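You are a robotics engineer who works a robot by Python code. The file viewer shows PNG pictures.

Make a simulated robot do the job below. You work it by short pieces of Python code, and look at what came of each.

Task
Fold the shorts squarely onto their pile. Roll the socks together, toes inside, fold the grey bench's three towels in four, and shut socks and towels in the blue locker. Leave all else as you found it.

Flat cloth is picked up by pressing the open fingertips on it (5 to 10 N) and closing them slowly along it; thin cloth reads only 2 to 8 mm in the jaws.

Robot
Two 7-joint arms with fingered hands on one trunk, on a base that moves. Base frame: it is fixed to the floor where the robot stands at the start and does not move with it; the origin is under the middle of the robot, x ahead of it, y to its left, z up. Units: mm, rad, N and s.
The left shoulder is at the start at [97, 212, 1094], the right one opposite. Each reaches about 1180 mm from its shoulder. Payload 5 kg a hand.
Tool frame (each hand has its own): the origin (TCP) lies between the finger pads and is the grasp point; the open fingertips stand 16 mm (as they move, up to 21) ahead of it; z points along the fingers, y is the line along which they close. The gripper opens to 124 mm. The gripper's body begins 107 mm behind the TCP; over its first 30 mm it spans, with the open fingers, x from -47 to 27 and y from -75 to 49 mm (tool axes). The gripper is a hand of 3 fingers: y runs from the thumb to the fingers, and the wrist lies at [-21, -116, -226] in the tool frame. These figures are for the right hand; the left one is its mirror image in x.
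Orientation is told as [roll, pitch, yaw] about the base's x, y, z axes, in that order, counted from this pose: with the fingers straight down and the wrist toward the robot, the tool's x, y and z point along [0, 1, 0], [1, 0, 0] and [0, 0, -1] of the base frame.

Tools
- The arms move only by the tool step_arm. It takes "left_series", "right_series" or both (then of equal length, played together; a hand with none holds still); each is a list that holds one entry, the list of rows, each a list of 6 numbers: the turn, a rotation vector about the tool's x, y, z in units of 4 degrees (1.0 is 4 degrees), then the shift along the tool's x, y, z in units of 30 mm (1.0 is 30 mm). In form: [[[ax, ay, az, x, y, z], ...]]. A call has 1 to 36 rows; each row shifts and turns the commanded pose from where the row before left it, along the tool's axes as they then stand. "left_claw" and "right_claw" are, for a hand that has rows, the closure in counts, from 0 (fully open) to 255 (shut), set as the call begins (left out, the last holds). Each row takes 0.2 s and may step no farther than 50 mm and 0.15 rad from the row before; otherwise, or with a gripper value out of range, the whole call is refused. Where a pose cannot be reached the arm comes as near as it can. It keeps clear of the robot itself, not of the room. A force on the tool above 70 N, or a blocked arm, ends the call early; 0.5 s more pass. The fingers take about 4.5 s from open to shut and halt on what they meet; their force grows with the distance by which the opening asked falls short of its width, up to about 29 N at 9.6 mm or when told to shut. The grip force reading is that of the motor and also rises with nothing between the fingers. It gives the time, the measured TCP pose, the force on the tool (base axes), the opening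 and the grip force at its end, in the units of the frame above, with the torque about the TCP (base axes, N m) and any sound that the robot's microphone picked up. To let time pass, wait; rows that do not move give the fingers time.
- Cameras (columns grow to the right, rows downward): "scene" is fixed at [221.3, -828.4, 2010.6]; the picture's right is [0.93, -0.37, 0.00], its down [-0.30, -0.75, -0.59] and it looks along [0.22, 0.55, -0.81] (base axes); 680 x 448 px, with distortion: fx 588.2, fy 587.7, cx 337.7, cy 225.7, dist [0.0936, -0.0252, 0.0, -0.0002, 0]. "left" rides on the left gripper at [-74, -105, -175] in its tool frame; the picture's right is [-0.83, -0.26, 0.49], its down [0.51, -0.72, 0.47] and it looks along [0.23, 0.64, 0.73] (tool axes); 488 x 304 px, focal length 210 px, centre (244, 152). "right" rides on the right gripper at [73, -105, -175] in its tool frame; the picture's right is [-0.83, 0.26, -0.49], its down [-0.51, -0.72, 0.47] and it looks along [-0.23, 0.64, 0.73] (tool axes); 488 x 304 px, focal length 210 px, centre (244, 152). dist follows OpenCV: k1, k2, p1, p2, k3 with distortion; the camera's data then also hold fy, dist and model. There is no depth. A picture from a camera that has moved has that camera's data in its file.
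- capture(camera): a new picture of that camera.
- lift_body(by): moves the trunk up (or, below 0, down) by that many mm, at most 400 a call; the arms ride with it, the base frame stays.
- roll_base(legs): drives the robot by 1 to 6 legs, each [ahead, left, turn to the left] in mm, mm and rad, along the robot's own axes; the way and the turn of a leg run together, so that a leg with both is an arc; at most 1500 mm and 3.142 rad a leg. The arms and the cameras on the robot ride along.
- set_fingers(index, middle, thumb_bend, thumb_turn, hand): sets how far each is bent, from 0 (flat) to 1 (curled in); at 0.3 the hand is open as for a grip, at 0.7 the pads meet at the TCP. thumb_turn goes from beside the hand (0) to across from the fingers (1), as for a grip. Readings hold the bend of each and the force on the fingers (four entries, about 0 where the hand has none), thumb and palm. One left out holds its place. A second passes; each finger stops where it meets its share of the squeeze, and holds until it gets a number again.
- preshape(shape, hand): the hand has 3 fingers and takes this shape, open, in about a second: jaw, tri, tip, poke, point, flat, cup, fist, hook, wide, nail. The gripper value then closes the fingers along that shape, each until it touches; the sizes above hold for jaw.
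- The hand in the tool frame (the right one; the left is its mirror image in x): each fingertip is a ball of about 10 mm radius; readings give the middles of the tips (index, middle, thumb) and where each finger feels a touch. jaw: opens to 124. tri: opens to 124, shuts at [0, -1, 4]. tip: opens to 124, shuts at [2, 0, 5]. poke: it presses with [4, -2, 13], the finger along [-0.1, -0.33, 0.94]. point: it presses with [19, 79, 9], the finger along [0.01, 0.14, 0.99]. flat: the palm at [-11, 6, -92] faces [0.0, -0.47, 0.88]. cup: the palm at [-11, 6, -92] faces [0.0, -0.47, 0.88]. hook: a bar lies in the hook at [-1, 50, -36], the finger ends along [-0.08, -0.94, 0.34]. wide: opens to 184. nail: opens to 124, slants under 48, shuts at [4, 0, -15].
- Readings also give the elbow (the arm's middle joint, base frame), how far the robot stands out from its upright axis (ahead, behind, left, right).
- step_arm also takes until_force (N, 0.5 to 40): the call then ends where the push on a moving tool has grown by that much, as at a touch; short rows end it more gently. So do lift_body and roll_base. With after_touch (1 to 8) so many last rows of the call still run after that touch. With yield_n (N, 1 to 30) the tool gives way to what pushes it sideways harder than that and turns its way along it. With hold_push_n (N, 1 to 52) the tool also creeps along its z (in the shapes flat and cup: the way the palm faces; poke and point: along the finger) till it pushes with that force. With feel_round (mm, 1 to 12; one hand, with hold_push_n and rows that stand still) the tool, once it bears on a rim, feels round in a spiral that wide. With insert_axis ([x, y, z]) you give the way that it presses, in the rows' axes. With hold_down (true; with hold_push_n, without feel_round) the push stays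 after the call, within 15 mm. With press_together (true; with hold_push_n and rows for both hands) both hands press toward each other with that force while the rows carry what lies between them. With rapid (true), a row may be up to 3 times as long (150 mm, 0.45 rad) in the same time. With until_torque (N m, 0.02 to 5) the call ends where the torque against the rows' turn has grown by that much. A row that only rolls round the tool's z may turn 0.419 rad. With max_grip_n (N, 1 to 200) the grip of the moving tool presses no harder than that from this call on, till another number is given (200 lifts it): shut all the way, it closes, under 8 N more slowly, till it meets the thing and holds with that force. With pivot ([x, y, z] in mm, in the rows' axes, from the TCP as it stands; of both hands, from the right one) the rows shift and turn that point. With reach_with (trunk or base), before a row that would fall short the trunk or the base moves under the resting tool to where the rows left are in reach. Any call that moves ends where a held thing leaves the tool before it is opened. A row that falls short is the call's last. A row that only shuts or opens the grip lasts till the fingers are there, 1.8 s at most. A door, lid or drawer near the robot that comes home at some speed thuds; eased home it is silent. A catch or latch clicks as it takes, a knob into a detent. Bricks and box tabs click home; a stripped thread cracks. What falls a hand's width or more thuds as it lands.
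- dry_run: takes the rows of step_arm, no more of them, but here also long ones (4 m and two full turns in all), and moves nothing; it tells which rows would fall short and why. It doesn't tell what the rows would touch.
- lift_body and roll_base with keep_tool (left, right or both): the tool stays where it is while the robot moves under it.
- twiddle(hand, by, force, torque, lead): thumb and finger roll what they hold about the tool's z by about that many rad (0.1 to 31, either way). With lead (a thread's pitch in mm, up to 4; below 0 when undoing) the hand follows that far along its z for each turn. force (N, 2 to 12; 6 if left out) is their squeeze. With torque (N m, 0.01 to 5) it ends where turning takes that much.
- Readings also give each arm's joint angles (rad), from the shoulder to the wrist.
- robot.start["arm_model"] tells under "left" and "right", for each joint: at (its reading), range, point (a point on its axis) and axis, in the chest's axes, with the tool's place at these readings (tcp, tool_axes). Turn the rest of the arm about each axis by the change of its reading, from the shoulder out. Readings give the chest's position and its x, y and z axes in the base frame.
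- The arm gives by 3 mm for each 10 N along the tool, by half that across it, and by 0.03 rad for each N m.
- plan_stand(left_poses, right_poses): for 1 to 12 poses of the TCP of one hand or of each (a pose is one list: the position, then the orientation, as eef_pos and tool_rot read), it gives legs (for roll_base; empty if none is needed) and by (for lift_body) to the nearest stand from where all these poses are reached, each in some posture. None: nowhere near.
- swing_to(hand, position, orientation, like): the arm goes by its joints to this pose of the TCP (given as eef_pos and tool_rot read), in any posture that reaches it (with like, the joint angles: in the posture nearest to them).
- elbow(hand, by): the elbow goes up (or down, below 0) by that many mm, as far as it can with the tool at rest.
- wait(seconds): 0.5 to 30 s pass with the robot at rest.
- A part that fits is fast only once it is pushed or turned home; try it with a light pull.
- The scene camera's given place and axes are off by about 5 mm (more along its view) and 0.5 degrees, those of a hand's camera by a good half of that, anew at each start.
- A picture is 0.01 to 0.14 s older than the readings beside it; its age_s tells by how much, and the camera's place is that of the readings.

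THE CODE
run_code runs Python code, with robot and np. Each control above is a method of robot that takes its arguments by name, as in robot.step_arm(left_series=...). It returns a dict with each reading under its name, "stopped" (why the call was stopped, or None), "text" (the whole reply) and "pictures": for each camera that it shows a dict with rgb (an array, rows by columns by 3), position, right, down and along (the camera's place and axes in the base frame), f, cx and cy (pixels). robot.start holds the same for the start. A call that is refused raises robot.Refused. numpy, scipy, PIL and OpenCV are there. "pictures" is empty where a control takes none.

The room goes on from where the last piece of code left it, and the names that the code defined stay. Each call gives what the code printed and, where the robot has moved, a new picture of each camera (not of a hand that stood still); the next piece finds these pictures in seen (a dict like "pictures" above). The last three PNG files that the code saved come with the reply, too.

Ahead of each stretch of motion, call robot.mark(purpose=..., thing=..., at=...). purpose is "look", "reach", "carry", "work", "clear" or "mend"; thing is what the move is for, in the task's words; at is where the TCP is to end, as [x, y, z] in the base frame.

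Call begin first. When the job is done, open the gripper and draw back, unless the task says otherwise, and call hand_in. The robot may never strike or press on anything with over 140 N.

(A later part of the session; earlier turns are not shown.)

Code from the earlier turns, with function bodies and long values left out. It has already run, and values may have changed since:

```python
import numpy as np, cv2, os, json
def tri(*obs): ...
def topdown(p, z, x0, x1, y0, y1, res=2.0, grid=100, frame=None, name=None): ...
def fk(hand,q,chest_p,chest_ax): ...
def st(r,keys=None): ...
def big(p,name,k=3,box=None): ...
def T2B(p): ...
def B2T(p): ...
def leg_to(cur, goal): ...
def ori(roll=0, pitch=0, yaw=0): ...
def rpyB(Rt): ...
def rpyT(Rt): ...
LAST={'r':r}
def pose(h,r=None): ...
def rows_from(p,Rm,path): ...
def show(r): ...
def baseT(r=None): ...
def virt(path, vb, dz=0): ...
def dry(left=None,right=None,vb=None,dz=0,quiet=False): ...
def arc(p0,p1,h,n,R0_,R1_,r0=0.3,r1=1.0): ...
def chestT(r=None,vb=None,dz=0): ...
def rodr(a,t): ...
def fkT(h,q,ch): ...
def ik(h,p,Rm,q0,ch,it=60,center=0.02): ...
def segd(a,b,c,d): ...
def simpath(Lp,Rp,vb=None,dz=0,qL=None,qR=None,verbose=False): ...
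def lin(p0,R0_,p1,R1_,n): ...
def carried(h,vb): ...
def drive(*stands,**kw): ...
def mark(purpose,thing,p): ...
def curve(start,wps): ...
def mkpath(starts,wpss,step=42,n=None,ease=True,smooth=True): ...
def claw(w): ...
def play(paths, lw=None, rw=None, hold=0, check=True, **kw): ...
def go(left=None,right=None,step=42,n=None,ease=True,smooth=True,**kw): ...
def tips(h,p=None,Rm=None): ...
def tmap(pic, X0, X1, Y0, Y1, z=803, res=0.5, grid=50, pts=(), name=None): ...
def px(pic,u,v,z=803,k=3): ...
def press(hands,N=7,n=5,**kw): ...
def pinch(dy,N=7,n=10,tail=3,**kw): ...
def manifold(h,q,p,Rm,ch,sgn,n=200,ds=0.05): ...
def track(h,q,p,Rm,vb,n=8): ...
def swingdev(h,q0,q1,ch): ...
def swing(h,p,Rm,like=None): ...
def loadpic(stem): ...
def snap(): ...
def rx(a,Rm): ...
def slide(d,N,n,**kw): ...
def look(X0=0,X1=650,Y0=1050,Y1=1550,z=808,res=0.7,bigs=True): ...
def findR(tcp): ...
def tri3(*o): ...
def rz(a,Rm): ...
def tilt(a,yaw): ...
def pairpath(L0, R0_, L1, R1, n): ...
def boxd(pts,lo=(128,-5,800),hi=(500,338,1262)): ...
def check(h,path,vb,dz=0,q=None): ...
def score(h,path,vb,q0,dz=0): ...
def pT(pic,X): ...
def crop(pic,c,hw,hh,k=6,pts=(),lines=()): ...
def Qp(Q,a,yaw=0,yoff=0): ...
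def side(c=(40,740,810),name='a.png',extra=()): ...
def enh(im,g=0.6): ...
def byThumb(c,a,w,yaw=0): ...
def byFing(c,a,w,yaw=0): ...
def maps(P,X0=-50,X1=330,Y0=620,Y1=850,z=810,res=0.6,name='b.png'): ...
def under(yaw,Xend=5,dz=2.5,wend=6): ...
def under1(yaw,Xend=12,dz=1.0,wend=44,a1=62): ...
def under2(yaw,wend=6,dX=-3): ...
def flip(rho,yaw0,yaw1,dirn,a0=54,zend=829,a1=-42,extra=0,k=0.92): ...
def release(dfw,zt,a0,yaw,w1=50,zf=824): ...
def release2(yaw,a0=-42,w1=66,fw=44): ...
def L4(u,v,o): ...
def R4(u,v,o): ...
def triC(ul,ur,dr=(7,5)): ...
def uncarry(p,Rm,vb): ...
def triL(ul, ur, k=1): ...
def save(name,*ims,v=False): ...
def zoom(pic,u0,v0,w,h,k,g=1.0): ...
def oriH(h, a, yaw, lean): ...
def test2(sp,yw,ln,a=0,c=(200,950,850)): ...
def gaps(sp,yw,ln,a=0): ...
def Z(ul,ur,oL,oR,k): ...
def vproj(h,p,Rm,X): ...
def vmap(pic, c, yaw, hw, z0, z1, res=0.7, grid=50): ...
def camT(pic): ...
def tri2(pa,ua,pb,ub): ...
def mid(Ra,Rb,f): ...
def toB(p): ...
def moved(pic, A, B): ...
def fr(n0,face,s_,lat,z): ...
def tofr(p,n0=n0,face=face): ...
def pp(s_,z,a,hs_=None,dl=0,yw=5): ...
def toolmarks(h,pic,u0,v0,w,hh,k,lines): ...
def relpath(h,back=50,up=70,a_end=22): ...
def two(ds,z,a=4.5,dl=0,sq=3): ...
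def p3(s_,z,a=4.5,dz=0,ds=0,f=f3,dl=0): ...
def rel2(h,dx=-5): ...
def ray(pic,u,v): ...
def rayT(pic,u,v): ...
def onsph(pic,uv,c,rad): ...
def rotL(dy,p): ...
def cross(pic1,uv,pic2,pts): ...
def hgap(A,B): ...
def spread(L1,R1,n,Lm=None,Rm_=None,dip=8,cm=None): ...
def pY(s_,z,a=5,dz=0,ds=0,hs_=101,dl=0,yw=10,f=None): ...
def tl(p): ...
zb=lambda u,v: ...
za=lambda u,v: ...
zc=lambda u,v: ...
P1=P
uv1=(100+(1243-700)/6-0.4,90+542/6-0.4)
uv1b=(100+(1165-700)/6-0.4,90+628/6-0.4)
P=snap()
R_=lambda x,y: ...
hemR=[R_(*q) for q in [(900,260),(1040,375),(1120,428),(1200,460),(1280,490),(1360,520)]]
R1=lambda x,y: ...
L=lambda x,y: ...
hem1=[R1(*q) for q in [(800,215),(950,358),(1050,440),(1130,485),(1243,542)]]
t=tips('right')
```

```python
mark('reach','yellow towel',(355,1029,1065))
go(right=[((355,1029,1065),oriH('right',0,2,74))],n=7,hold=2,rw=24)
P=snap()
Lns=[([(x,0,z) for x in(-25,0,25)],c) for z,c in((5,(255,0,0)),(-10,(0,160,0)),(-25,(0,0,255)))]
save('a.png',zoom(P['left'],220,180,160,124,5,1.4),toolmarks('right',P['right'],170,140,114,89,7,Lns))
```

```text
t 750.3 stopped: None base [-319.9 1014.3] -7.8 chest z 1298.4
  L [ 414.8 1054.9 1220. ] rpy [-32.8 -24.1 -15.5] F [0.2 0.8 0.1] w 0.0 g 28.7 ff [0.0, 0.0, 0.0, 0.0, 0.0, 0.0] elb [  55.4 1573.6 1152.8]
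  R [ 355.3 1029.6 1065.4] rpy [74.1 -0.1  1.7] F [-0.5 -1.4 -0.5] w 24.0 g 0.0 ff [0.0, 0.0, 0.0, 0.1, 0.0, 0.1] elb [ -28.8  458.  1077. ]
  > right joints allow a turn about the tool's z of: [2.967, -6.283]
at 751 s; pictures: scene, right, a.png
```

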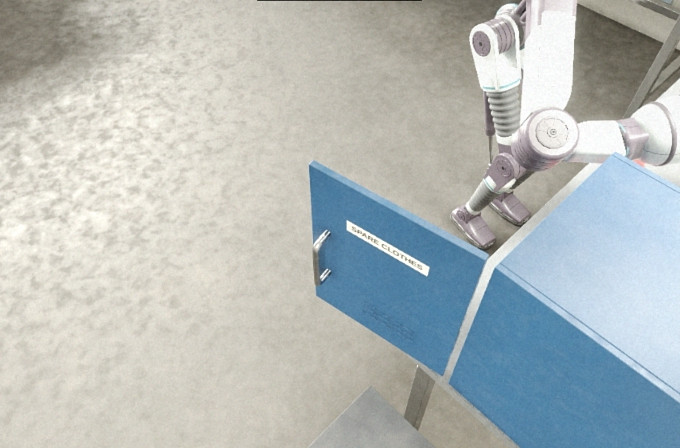

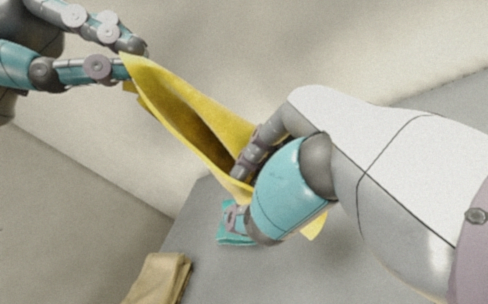

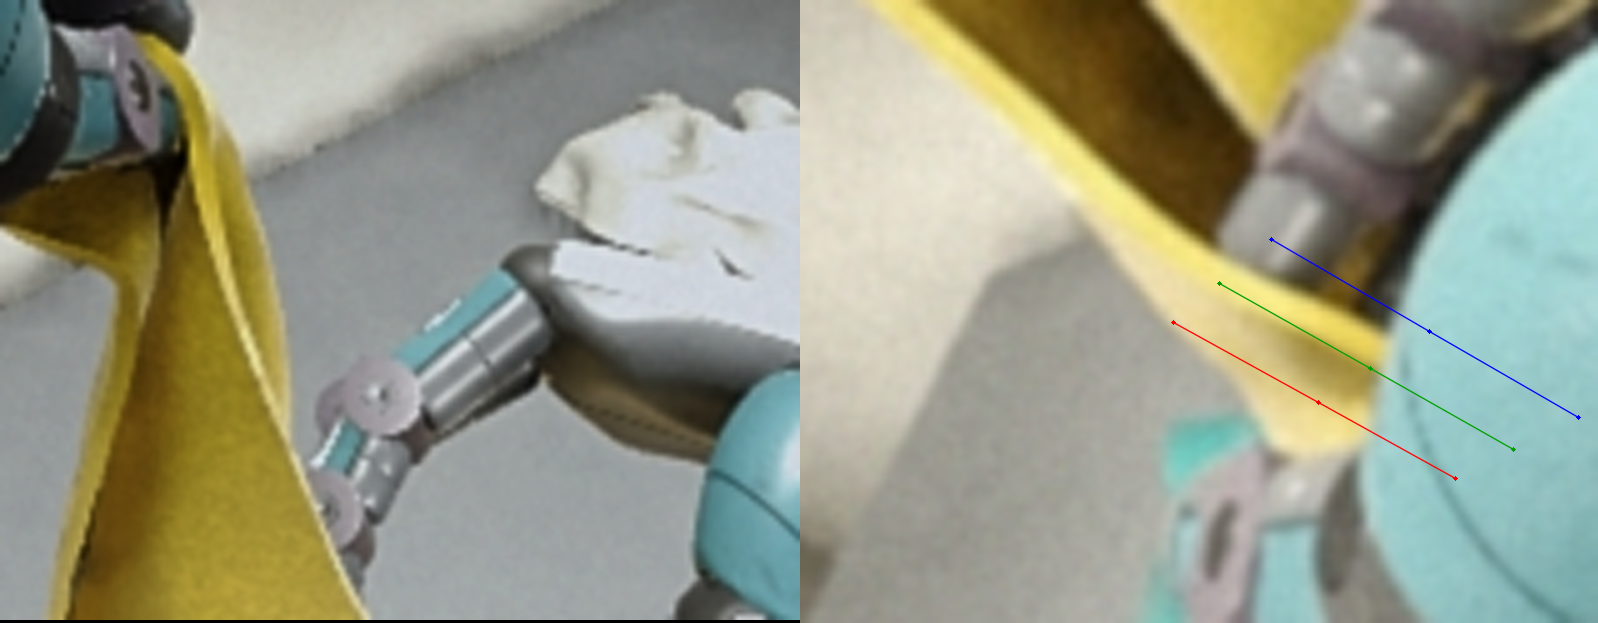

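```python
R_=lambda x,y:(170+(x-800)/7-0.4,140+y/7-0.4)
hemR=[R_(*q) for q in [(890,0),(1050,145),(1150,228),(1230,275),(1310,310),(1385,345)]]
L=lambda x,y:(220+x/5-0.4,180+y/5-0.4)
p,Rm=pose('right')
for q in [(265,385),(312,495),(345,570),(365,615)]:
    X,e=cross(P['left'],L(*q),P['right'],hemR); print(q,X,e,Rm.T@(X-p))
for q in [(1230,275),(1310,310),(1385,345)]:
    o,d=rayT(P['right'],*R_(*q)); o=Rm.T@(o-p); d=Rm.T@d
    print(q,[(o+d*(y-o[1])/d[1]).round() for y in (0,5,10)])
```

```text
(265, 385) [ 377.2 1044.9 1150.5] 8.3 [85.8 22.5 -9.2]
(312, 495) [ 367.3 1042.5 1140.6] 0.1 [75.7 12.5 -8.5]
(345, 570) [ 362.5 1037.6 1118.2] 0.0 [52.9  7.6 -7. ]
(365, 615) [ 359.9 1034.1 1103.4] 0.1 [37.7  4.8 -6.3]
(1230, 275) [array([ 25.,   0., -13.]), array([22.,  5., -5.]), array([20., 10.,  2.])]
(1310, 310) [array([ 13.,   0., -15.]), array([10.,  5., -8.]), array([ 7., 10.,  0.])]
(1385, 345) [array([  2.,   0., -17.]), array([-2.,  5., -9.]), array([-5., 10., -2.])]
at 751 s; pictures: none, as the robot has not moved
```

```python
p,Rm=pose('right')
q=p+Rm@np.array([0,2.5,2.5])
play({'right':[(p+(q-p)*f,Rm) for f in (0.4,0.8,1)]},rw=0,hold=4)
P=snap()
save('a.png',zoom(P['left'],220,180,160,124,5,1.4),toolmarks('right',P['right'],170,140,114,89,7,Lns))
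print(np.linalg.norm(pose('left')[0]-pose('right')[0]))
```

```text
t 752.7 stopped: None base [-319.9 1014.3] -7.8 chest z 1298.4
  L [ 414.9 1054.9 1220. ] rpy [-32.8 -24.1 -15.5] F [ 0.   0.6 -0.1] w 0.0 g 29.2 ff [0.0, 0.0, 0.0, 0.0, 0.0, 0.0] elb [  55.4 1573.6 1152.8]
  R [ 357.4 1032.  1064.7] rpy [74.1 -0.1  1.7] F [-0.2 -1.1 -0.1] w 0.0 g 29.6 ff [0.0, 0.0, 0.1, 0.0, 0.0, 0.0] elb [ -26.8  460.1 1075. ]
  > right joints allow a turn about the tool's z of: [2.967, -6.283]
167.17302413966192
at 754 s; pictures: scene, right, a.png
```

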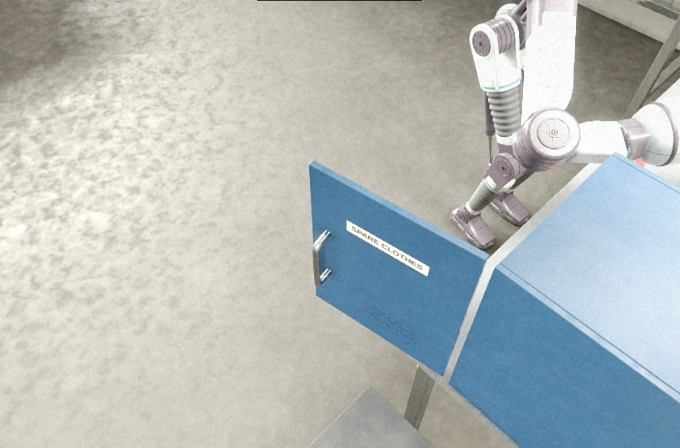

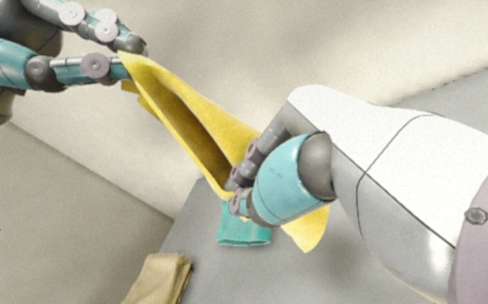

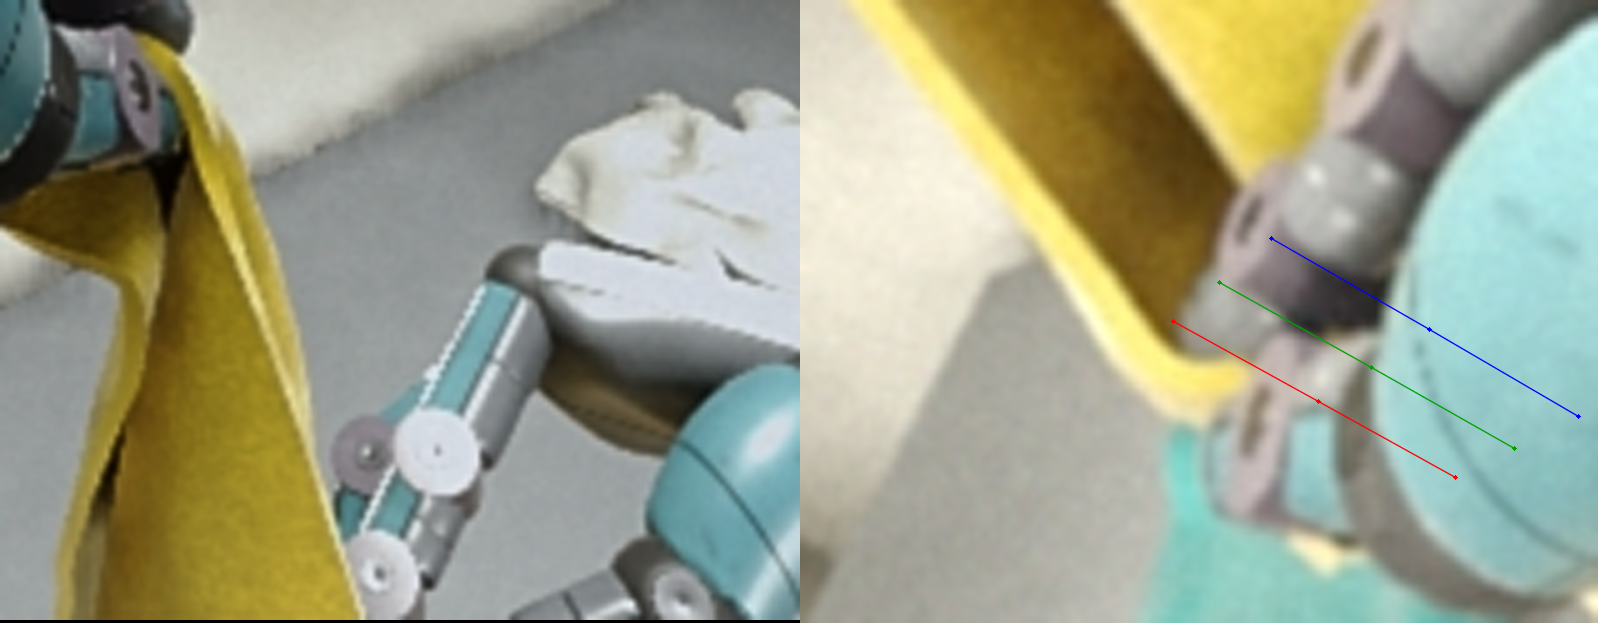

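```python
E=pY(-20,1092,a=8,yw=8,hs_=89)
pl,pr=spread(E[0],E[1],20,Rm_=(0.5,oriH('right',18,25,42)),dip=4)
for a,b in list(zip(pl,pr))[::2]: print(a[0],b[0],round(np.linalg.norm(a[0]-b[0])),hgap(a,b))
print(dry(left=pl[1::2],right=pr[1::2]))
check('left',pl[3::4],baseT(),q=LAST['r']['left_joint angles']);check('right',pr[3::4],baseT(),q=LAST['r']['right_joint angles'])
```

```text
[ 414.6 1056.8 1218.5] [ 357.4 1028.7 1064. ] 167 (106, 0, 3)
[ 413.  1064.9 1210.9] [ 357.8 1014.1 1061.7] 167 (105, 0, 3)
[ 410.7 1073.3 1200.9] [ 358.8  998.4 1060.8] 167 (105, 0, 1)
[ 407.7 1080.8 1189.2] [ 360.5  983.5 1061.5] 167 (106, 0, 1)
[ 404.2 1087.4 1176.1] [ 362.6  969.7 1063.7] 168 (107, 0, 1)
[ 400.2 1092.8 1161.7] [ 365.2  957.  1067.1] 169 (110, 0, 1)
[ 395.8 1096.9 1146.2] [ 368.3  945.6 1071.8] 171 (115, 0, 1)
[ 391.  1099.5 1129.5] [ 371.8  935.8 1077.4] 173 (120, 0, 1)
[ 385.9 1100.3 1112. ] [ 375.6  927.7 1084. ] 175 (88, 14, 14)
[ 381.1 1099.4 1095.7] [ 379.2  922.  1090.5] 177 (46, 14, 14)
every row is in reach
every row is in reach
   l [ 411.9 1069.1 1206.1] [1.37, 1.03, -0.73, 2.13, 1.03, -0.97, 0.97] err 0 0.0 elb [  56.4 1577.  1164.8] locker 899
   l [ 406.  1084.3 1182.8] [1.42, 1.04, -0.8, 2.16, 0.97, -1.09, 1.0] err 0 0.0 elb [  58.7 1579.2 1177. ] locker 888
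   l [ 398.1 1095.1 1154.1] [1.48, 1.04, -0.89, 2.18, 0.91, -1.21, 1.05] err 0 0.0 elb [  64.7 1577.3 1187.2] locker 869
   l [ 388.5 1100.1 1120.9] [1.54, 1.02, -1.01, 2.2, 0.85, -1.32, 1.11] err 0 0.0 elb [  76.5 1569.8 1196.2] locker 842
   l [ 380. 1099. 1092.] [1.61, 1.0, -1.14, 2.21, 0.8, -1.42, 1.16] err 0 0.0 elb [  91.6 1558.4 1205.8] locker 814
   r [ 358.3 1006.1 1061.1] [1.41, 0.79, -1.25, 1.97, 1.09, -0.37, 1.32] err 0 0.0 elb [ -24.5  440.1 1113.6] locker 183
   r [ 361.5  976.5 1062.4] [1.51, 0.83, -1.29, 1.99, 1.14, -0.46, 1.1] err 0 0.0 elb [ -23.3  425.9 1147.8] locker 173
   r [ 366.7  951.1 1069.3] [1.57, 0.83, -1.26, 2.03, 1.03, -0.71, 1.07] err 0 0.0 elb [ -13.8  425.8 1167.6] locker 167
   r [ 373.6  931.5 1080.6] [1.67, 0.76, -1.28, 2.06, 0.89, -1.06, 1.12] err 0 0.0 elb [  19.7  444.7 1195.6] locker 152
   r [ 380.  921. 1092.] [1.79, 0.68, -1.35, 2.06, 0.83, -1.32, 1.14] err 0 0.0 elb [  55.6  471.4 1231.1] locker 152
at 754 s; pictures: scene
```

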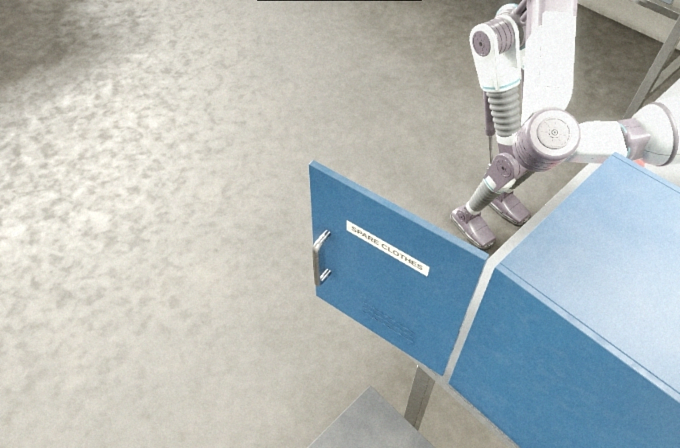

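```python
E=pY(-20,1092,a=8,yw=9,hs_=89)
pl,pr=spread(E[0],E[1],20,Rm_=(0.5,oriH('right',18,25,42)),dip=4)
mark('work','yellow towel',E[1][0])
play({'left':pl,'right':pr},hold=3)
P=snap()
save('a.png',zoom(P['left'],0,0,488,304,2,1.0),zoom(P['right'],0,0,488,304,2,1.0),v=True)
```

```text
t 758.6 stopped: None base [-320.  1014.4] -7.8 chest z 1297.5
  L [ 380.3 1097.5 1092.2] rpy [-3.2 -8.1 -8.6] F [1.  0.5 0.2] w 0.0 g 29.5 ff [0.0, 0.0, 0.0, 0.0, 0.0, 0.1] elb [  88.9 1544.8 1156.1]
  R [ 380.4  921.2 1092.3] rpy [ 3.1 -8.3  8.9] F [-0.1  0.2 -0.6] w 0.0 g 29.1 ff [0.1, 0.0, 0.0, 0.0, 0.1, 0.0] elb [  53.4  463.8 1275.8]
  > left joints allow a turn about the tool's z of: [4.014, -1.745]
  > right joints allow a turn about the tool's z of: [1.92, -3.84]
at 760 s; pictures: scene, right, left, a.png
```

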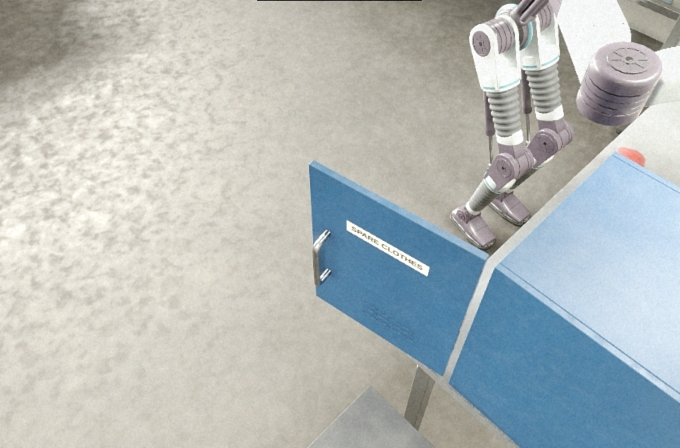

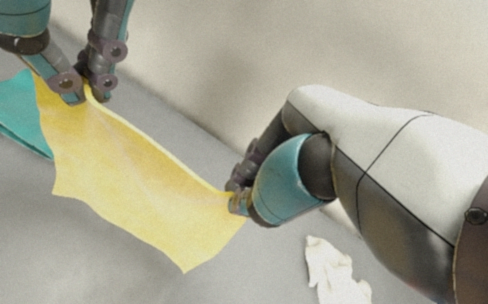

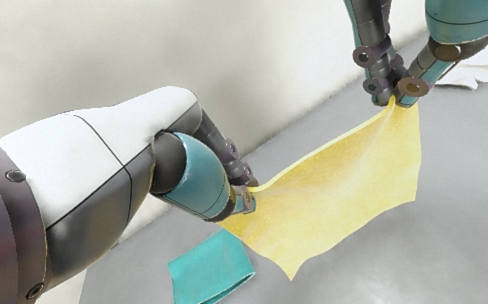

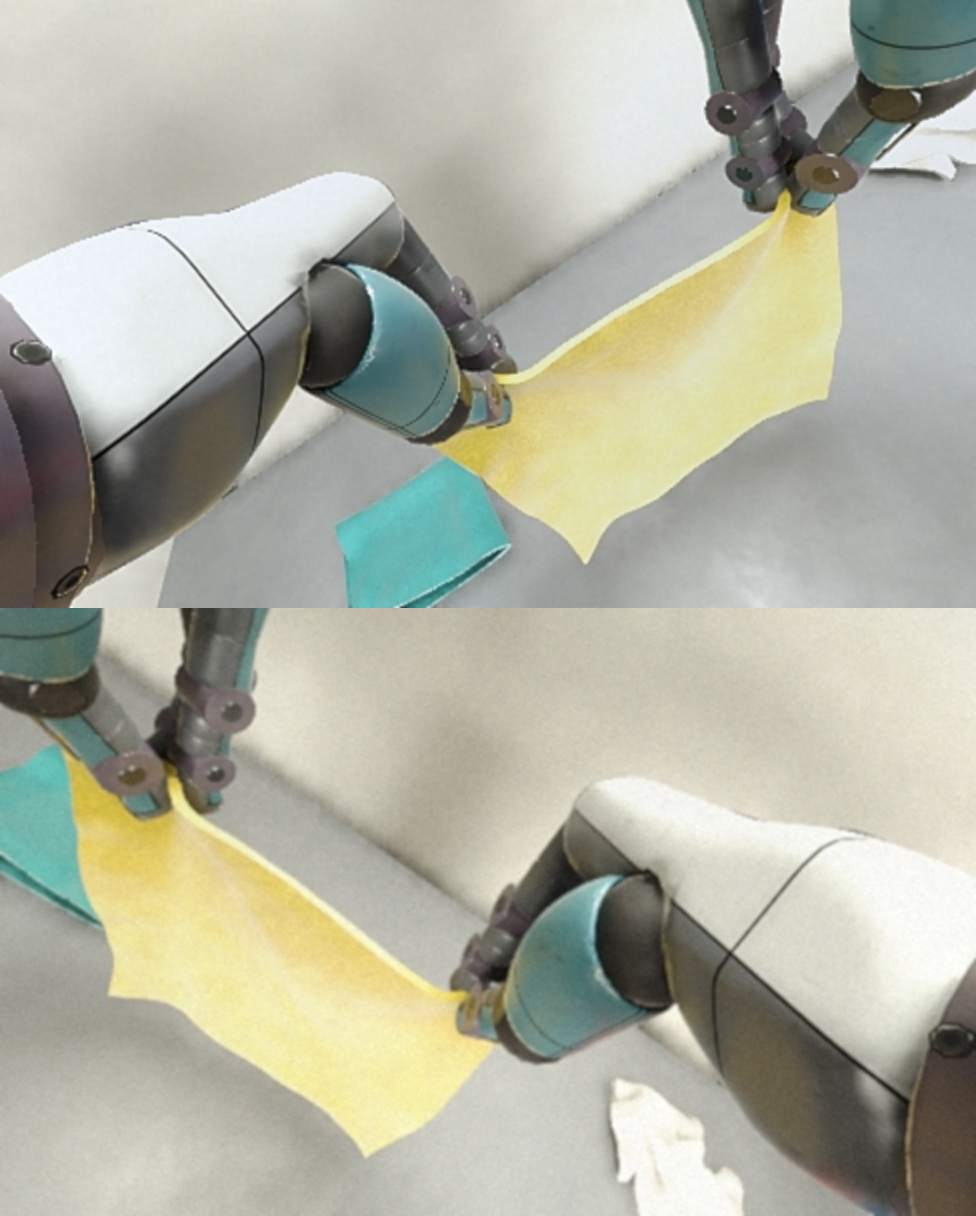

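```python
P=snap()
save('a.png',zoom(P['left'],200,80,240,210,5,1.3))
save('b.png',zoom(P['right'],20,55,240,230,5,1.3))
```

```text
at 760 s; pictures: a.png, b.png
```

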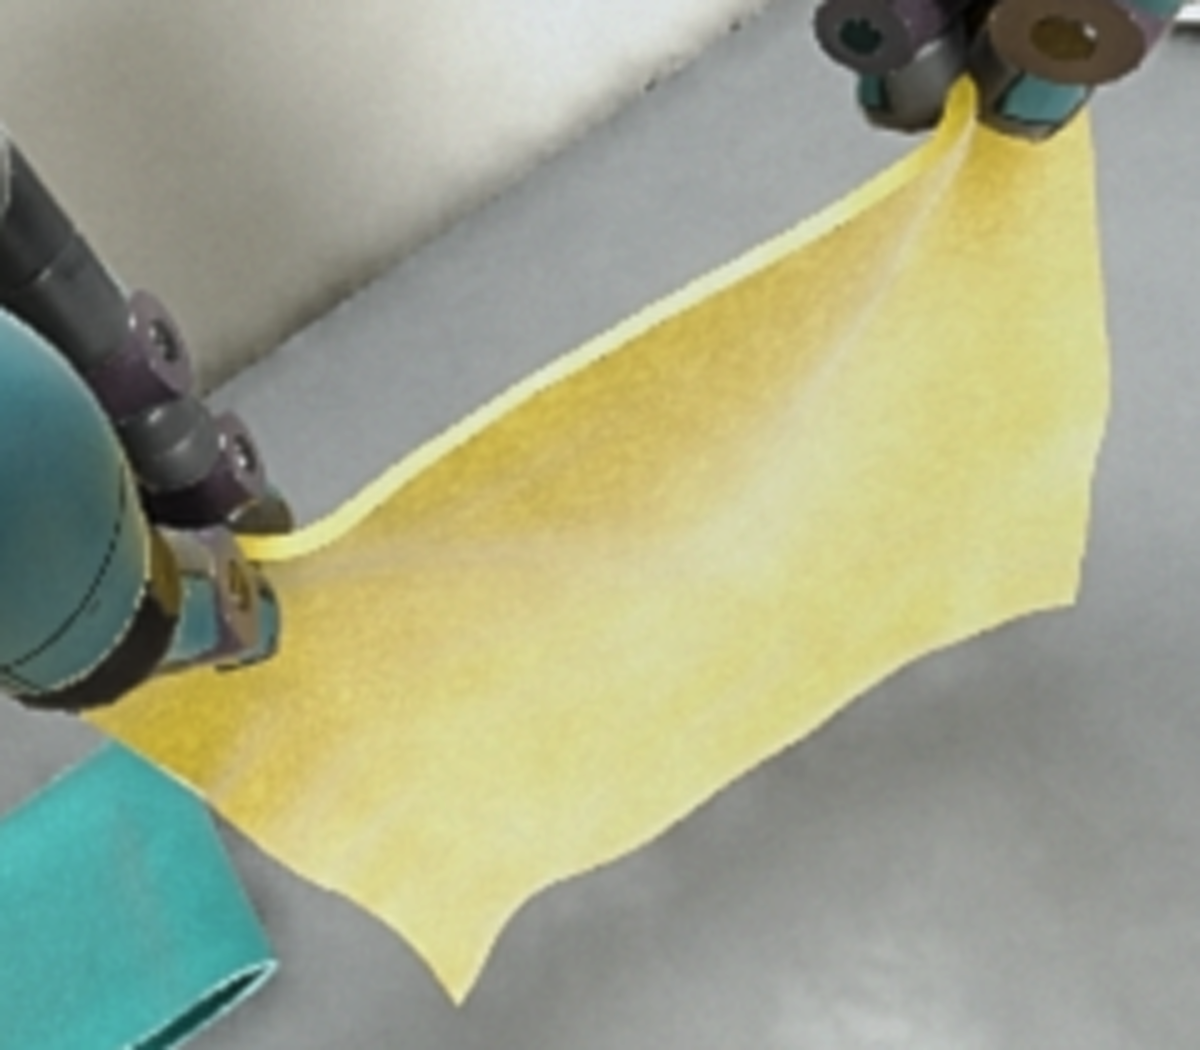

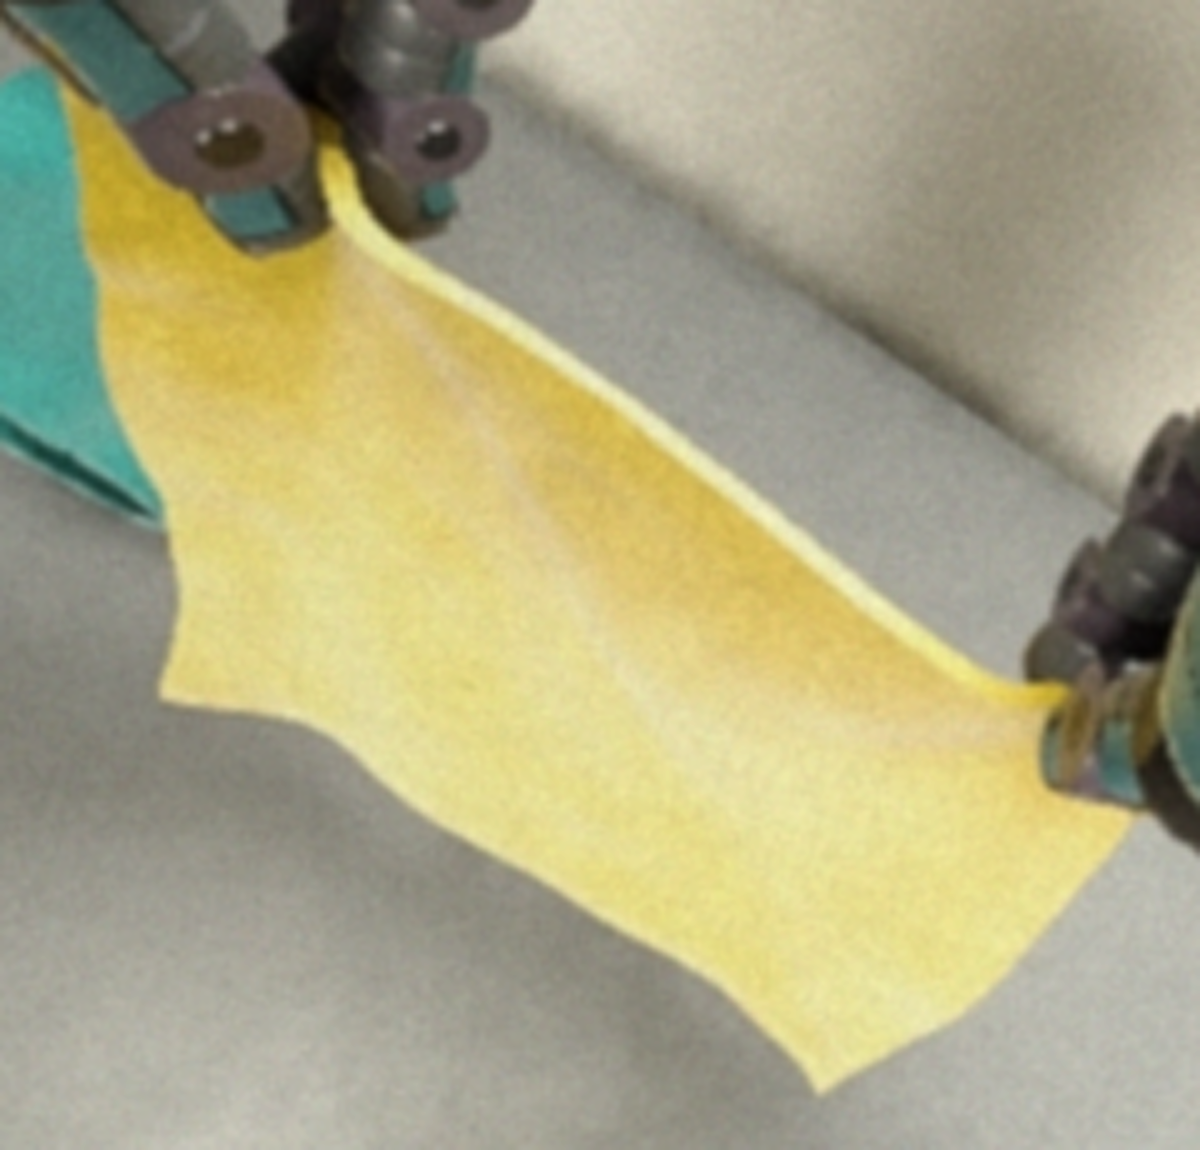

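```python
L=lambda x,y:(200+x/5-0.4,80+y/5-0.4);R_=lambda x,y:(20+x/5-0.4,55+y/5-0.4)
BL=tri2(P['left'],L(459,1006),P['right'],R_(160,698));BR=tri2(P['left'],L(1077,603),P['right'],R_(820,1095));print(BL,BR,np.linalg.norm(BL[0]-BR[0]))
hemR=[R_(*q) for q in [(330,150),(350,215),(410,265),(550,350),(700,460),(850,580),(980,685),(1060,695)]]
H=[]
for q in [(245,545),(300,540),(420,460),(540,380),(700,290),(850,205),(930,155),(960,90)]:
    X,e=cross(P['left'],L(*q),P['right'],hemR);H.append(X);print(q,X,e)
print(np.linalg.norm(np.diff(H,axis=0),axis=1).sum(),np.linalg.norm(H[0]-H[-1]))
botR=[R_(*q) for q in [(160,698),(300,720),(430,820),(600,915),(720,990),(820,1095)]]
for q in [(530,895),(650,840),(800,740),(920,655)]: print(cross(P['left'],L(*q),P['right'],botR))
sl=[R_(*q) for q in [(60,80),(85,250),(105,380),(160,500),(180,600),(160,698)]]
for q in [(85,712),(215,805),(330,890)]: print('left side',cross(P['left'],L(*q),P['right'],sl))
sr=[L(*q) for q in [(1088,110),(1100,260),(1110,400),(1090,490),(1077,603)]]
for q in [(1130,825),(1060,910),(970,1010)]: print('right side',cross(P['right'],R_(*q),P['left'],sr))
```

```text
(array([ 351.5, 1133.7,  889.7]), [2.4, 2.4]) (array([360.4, 906.1, 874.3]), [2.1, 2.1]) 228.33676731552032
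(245, 545) [ 356.2 1082.1 1122.4] 0.7
(300, 540) [ 348.5 1073.1 1126. ] 0.0
(420, 460) [ 327.1 1051.3 1152. ] 0.0
(540, 380) [ 313.3 1037.  1168.7] 0.0
(700, 290) [ 301.5 1024.3 1181.1] 0.0
(850, 205) [ 293.5 1015.7 1189.6] 0.0
(930, 155) [ 290.4 1011.8 1193.3] 0.0
(960, 90) [ 288.  1011.5 1200.1] 0.0
127.68723171501644 125.21115840775333
(array([ 359.2, 1094.5,  912.3]), 2.8)
(array([ 322.8, 1055.3, 1014. ]), 0.5)
(array([ 299.9, 1028.9, 1083.6]), 0.8)
(array([ 289.5, 1016.6, 1115.9]), 1.1)
left side (array([ 350.3, 1121.5, 1111.9]), 3.8)
left side (array([ 342.7, 1116.2, 1084.6]), 0.0)
left side (array([ 346.7, 1120.3, 1021.8]), 0.0)
right side (array([ 370. ,  906. , 1072.4]), 0.2)
right side (array([ 370.4,  900.2, 1028.1]), 0.1)
right side (array([370.4, 892.8, 957.2]), 0.1)
at 760 s; pictures: none, as the robot has not moved
```

```python
W=[(-8,1070,8),(25,1042,5),(75,1003,2),(140,935,0),(198,870,0)]
Wb=[(165,863,12),(110,861,24),(45,860,34)]
def lay(W,hs_,yw=9): 
    E=[pY(s,z,a=a,yw=yw,hs_=hs_) for s,z,a in W]; return [e[0] for e in E],[e[1] for e in E]
l1,r1=lay(W,92); l2,r2=lay(Wb,92)
for a,b in zip(l1+l2,r1+r2): print(hgap(a,b),end=' ')
p1=mkpath([pose('left'),pose('right')],[l1,r1],step=22)
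p2=mkpath([l1[-1],r1[-1]],[l2,r2],step=18)
print(len(p1[0]),len(p2[0]))
print(dry(left=l1+l2,right=r1+r2))
check('left',l1[-2:]+l2,baseT(),q=LAST['r']['left_joint angles']);check('right',r1[-2:]+r2,baseT(),q=LAST['r']['right_joint angles'])
```

```text
(48, 14, 14) (46, 14, 14) (44, 14, 14) (42, 14, 14) (42, 14, 14) (51, 14, 14) (57, 14, 14) (59, 14, 14) 17 14
every row is in reach
every row is in reach
   l [ 540. 1102.  935.] [1.42, 0.76, -1.06, 1.64, 0.78, -1.2, 0.81] err 0 0.0 elb [ 130.4 1475.3 1114.4] locker 815
   l [ 598. 1102.  870.] [1.41, 0.66, -1.09, 1.4, 0.77, -1.06, 0.71] err 0 0.0 elb [ 146.8 1434.5 1094.7] locker 815
   l [ 565. 1102.  863.] [1.28, 0.75, -1.07, 1.62, 0.47, -0.95, 0.94] err 0 0.0 elb [ 103.8 1476.5 1068.9] locker 820
   l [ 510. 1102.  861.] [1.08, 0.82, -1.01, 1.83, 0.1, -0.91, 1.18] err 0 0.0 elb [  47.  1511.  1035.5] locker 824
   l [ 445. 1102.  860.] [0.86, 0.86, -0.92, 2.0, -0.27, -0.92, 1.35] err 0 0.0 elb [ -15.8 1532.1 1001.7] locker 826
   r [540. 918. 935.] [1.72, 0.46, -1.49, 1.45, 0.93, -1.02, 0.84] err 0 0.0 elb [ 113.   559.8 1187.5] locker 222
   r [598. 918. 870.] [1.62, 0.33, -1.41, 1.17, 0.92, -0.92, 0.68] err 0 0.0 elb [ 127.4  615.4 1142.1] locker 277
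   r [565. 918. 863.] [1.5, 0.45, -1.37, 1.43, 0.56, -0.85, 0.93] err 0 0.0 elb [  84.   566.4 1099.8] locker 233
   r [510. 918. 861.] [1.32, 0.55, -1.27, 1.67, 0.15, -0.84, 1.14] err 0 0.0 elb [  21.8  530.6 1042.5] locker 220
   r [445. 918. 860.] [1.1, 0.61, -1.17, 1.86, -0.2, -0.85, 1.26] err 0 0.0 elb [-49.7 512.3 988.6] locker 249
at 760 s; pictures: scene
```

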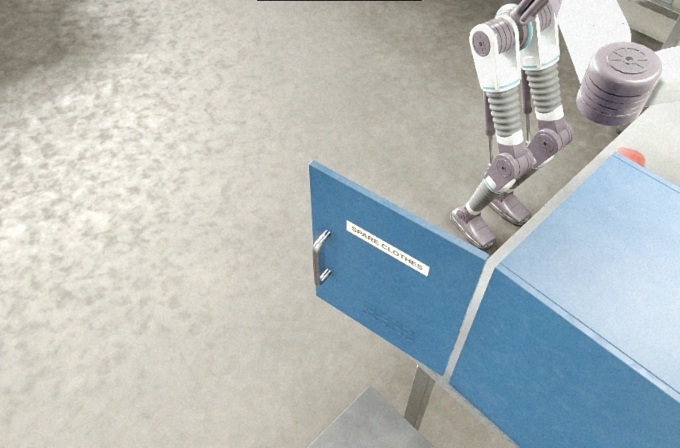

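```python
mark('work','yellow towel',l2[-1][0])
play({'left':p1[0]+p2[0],'right':p1[1]+p2[1]},hold=1)
P=snap()
save('a.png',zoom(P['left'],100,80,388,224,3,1.2),zoom(P['right'],0,80,388,224,3,1.2),v=True)
save('b.png',tmap(P['left'],300,620,840,1200,z=804,res=0.6),tmap(P['right'],300,620,840,1200,z=804,res=0.6))
```

```text
t 766.9 stopped: None base [-319.9 1014.3] -7.8 chest z 1298.4
  L [ 444.5 1101.9  860.3] rpy [ -3.5 -33.8  -7.2] F [ 0.8 -2.1  0. ] w 0.0 g 29.1 ff [0.0, 0.0, 0.0, 0.0, 0.0, 0.0] elb [ -15.5 1532.7 1002.9]
  R [444.4 917.7 860.1] rpy [  3.7 -33.8   6.7] F [-0.2  2.8  0.2] w 0.0 g 28.5 ff [0.0, 0.1, 0.0, 0.0, 0.1, 0.0] elb [  -8.   490.3 1055. ]
  > left joints allow a turn about the tool's z of: [1.571, -2.793]
  > right joints allow a turn about the tool's z of: [2.618, -5.585]
at 767 s; pictures: scene, right, left, a.png, b.png
```

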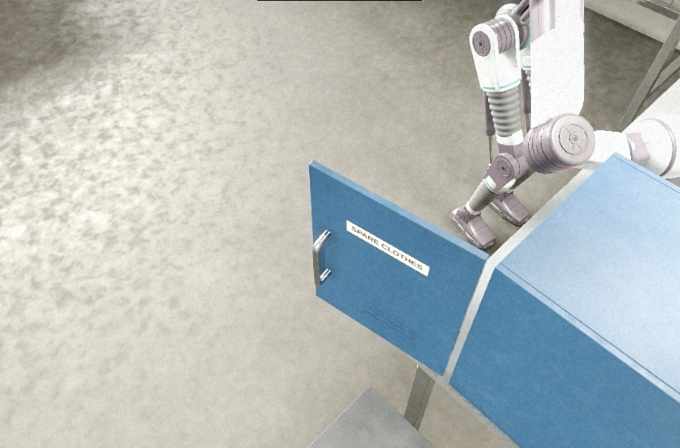

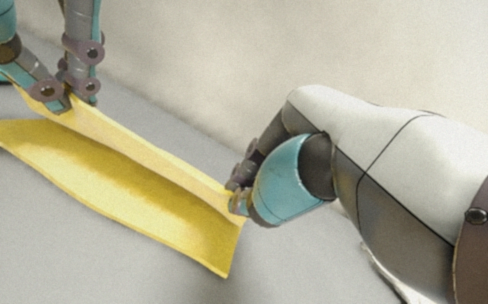

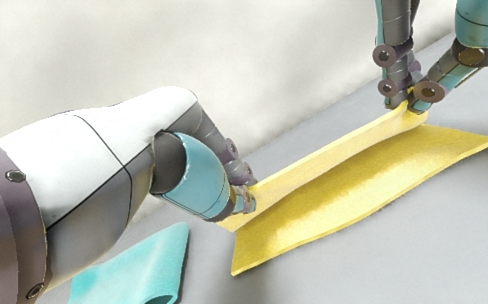

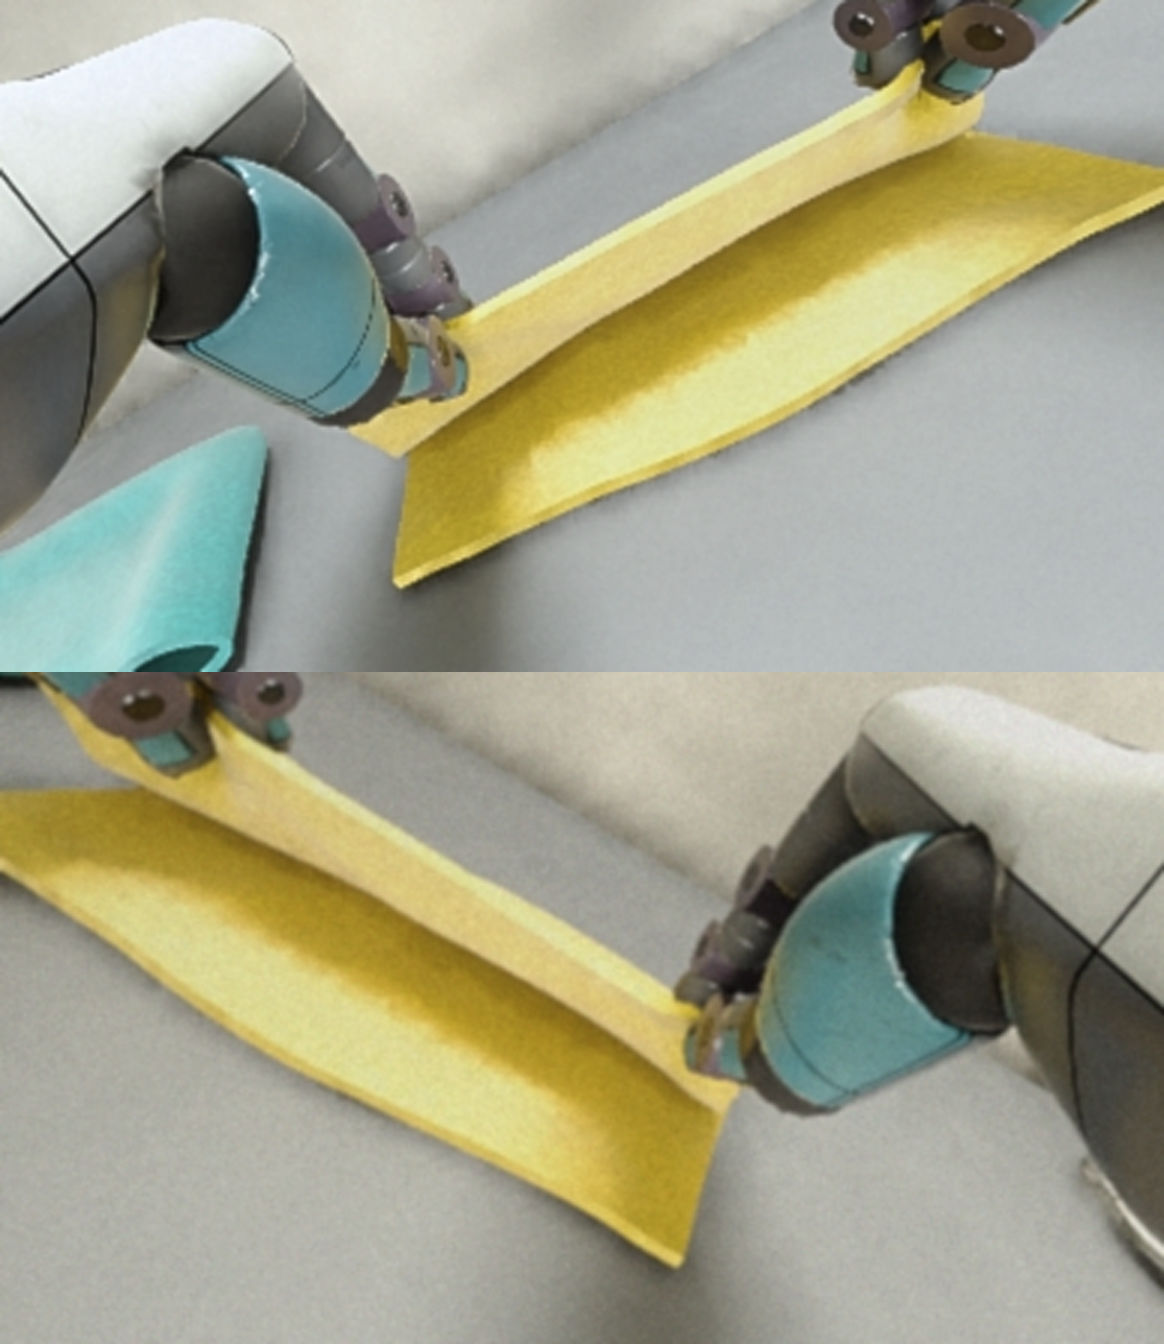

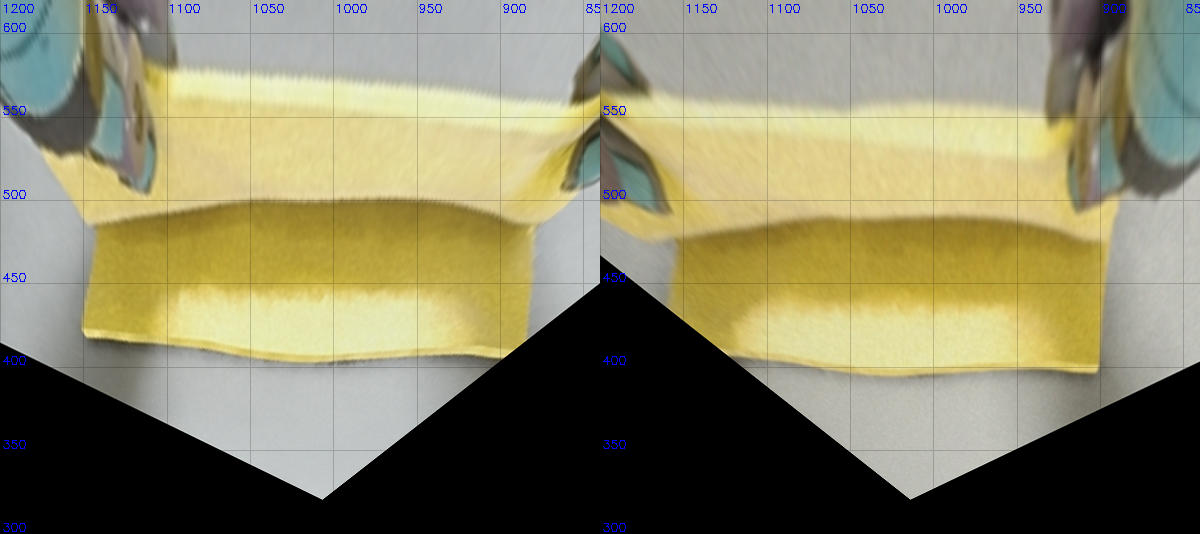

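```python
def pY2(XL,XR,Yc,z,a,hs_,yw=9):
    f=np.degrees(np.arctan2(XR-XL,2*hs_))
    return ((np.array([XL,Yc+hs_,z]),oriH('left',a,f-yw,3)),(np.array([XR,Yc-hs_,z]),oriH('right',a,f+yw,3)))
A=pY2(428,422,1014,846,38,91.5);B=pY2(416,406,1016.5,834,40,91)
mark('work','yellow towel',B[0][0])
go(left=[A[0],B[0]],right=[A[1],B[1]],n=7,hold=2)
P=snap()
save('a.png',zoom(P['left'],100,60,388,224,3,1.2),zoom(P['right'],0,60,388,224,3,1.2),v=True)
save('b.png',tmap(P['left'],300,620,840,1200,z=804,res=0.6),tmap(P['right'],300,620,840,1200,z=804,res=0.6))
```

```text
t 769.0 stopped: None base [-319.9 1014.3] -7.8 chest z 1298.5
  L [ 415.5 1107.8  833.3] rpy [ -4.  -40.   -9.3] F [ 1.  -0.5  0. ] w 0.0 g 28.9 ff [0.1, 0.0, 0.0, 0.1, 0.0, 0.0] elb [ -56.8 1543.2  988.2]
  R [406.3 925.3 833.7] rpy [  4.  -40.    3.3] F [0.4 1.4 0.4] w 0.0 g 29.0 ff [0.1, 0.1, 0.0, 0.0, 0.1, 0.0] elb [ -41.7  498.  1011.9]
  > left joints allow a turn about the tool's z of: [5.236, -2.967]
  > right joints allow a turn about the tool's z of: [3.142, -5.585]
at 770 s; pictures: scene, right, left, a.png, b.png
```

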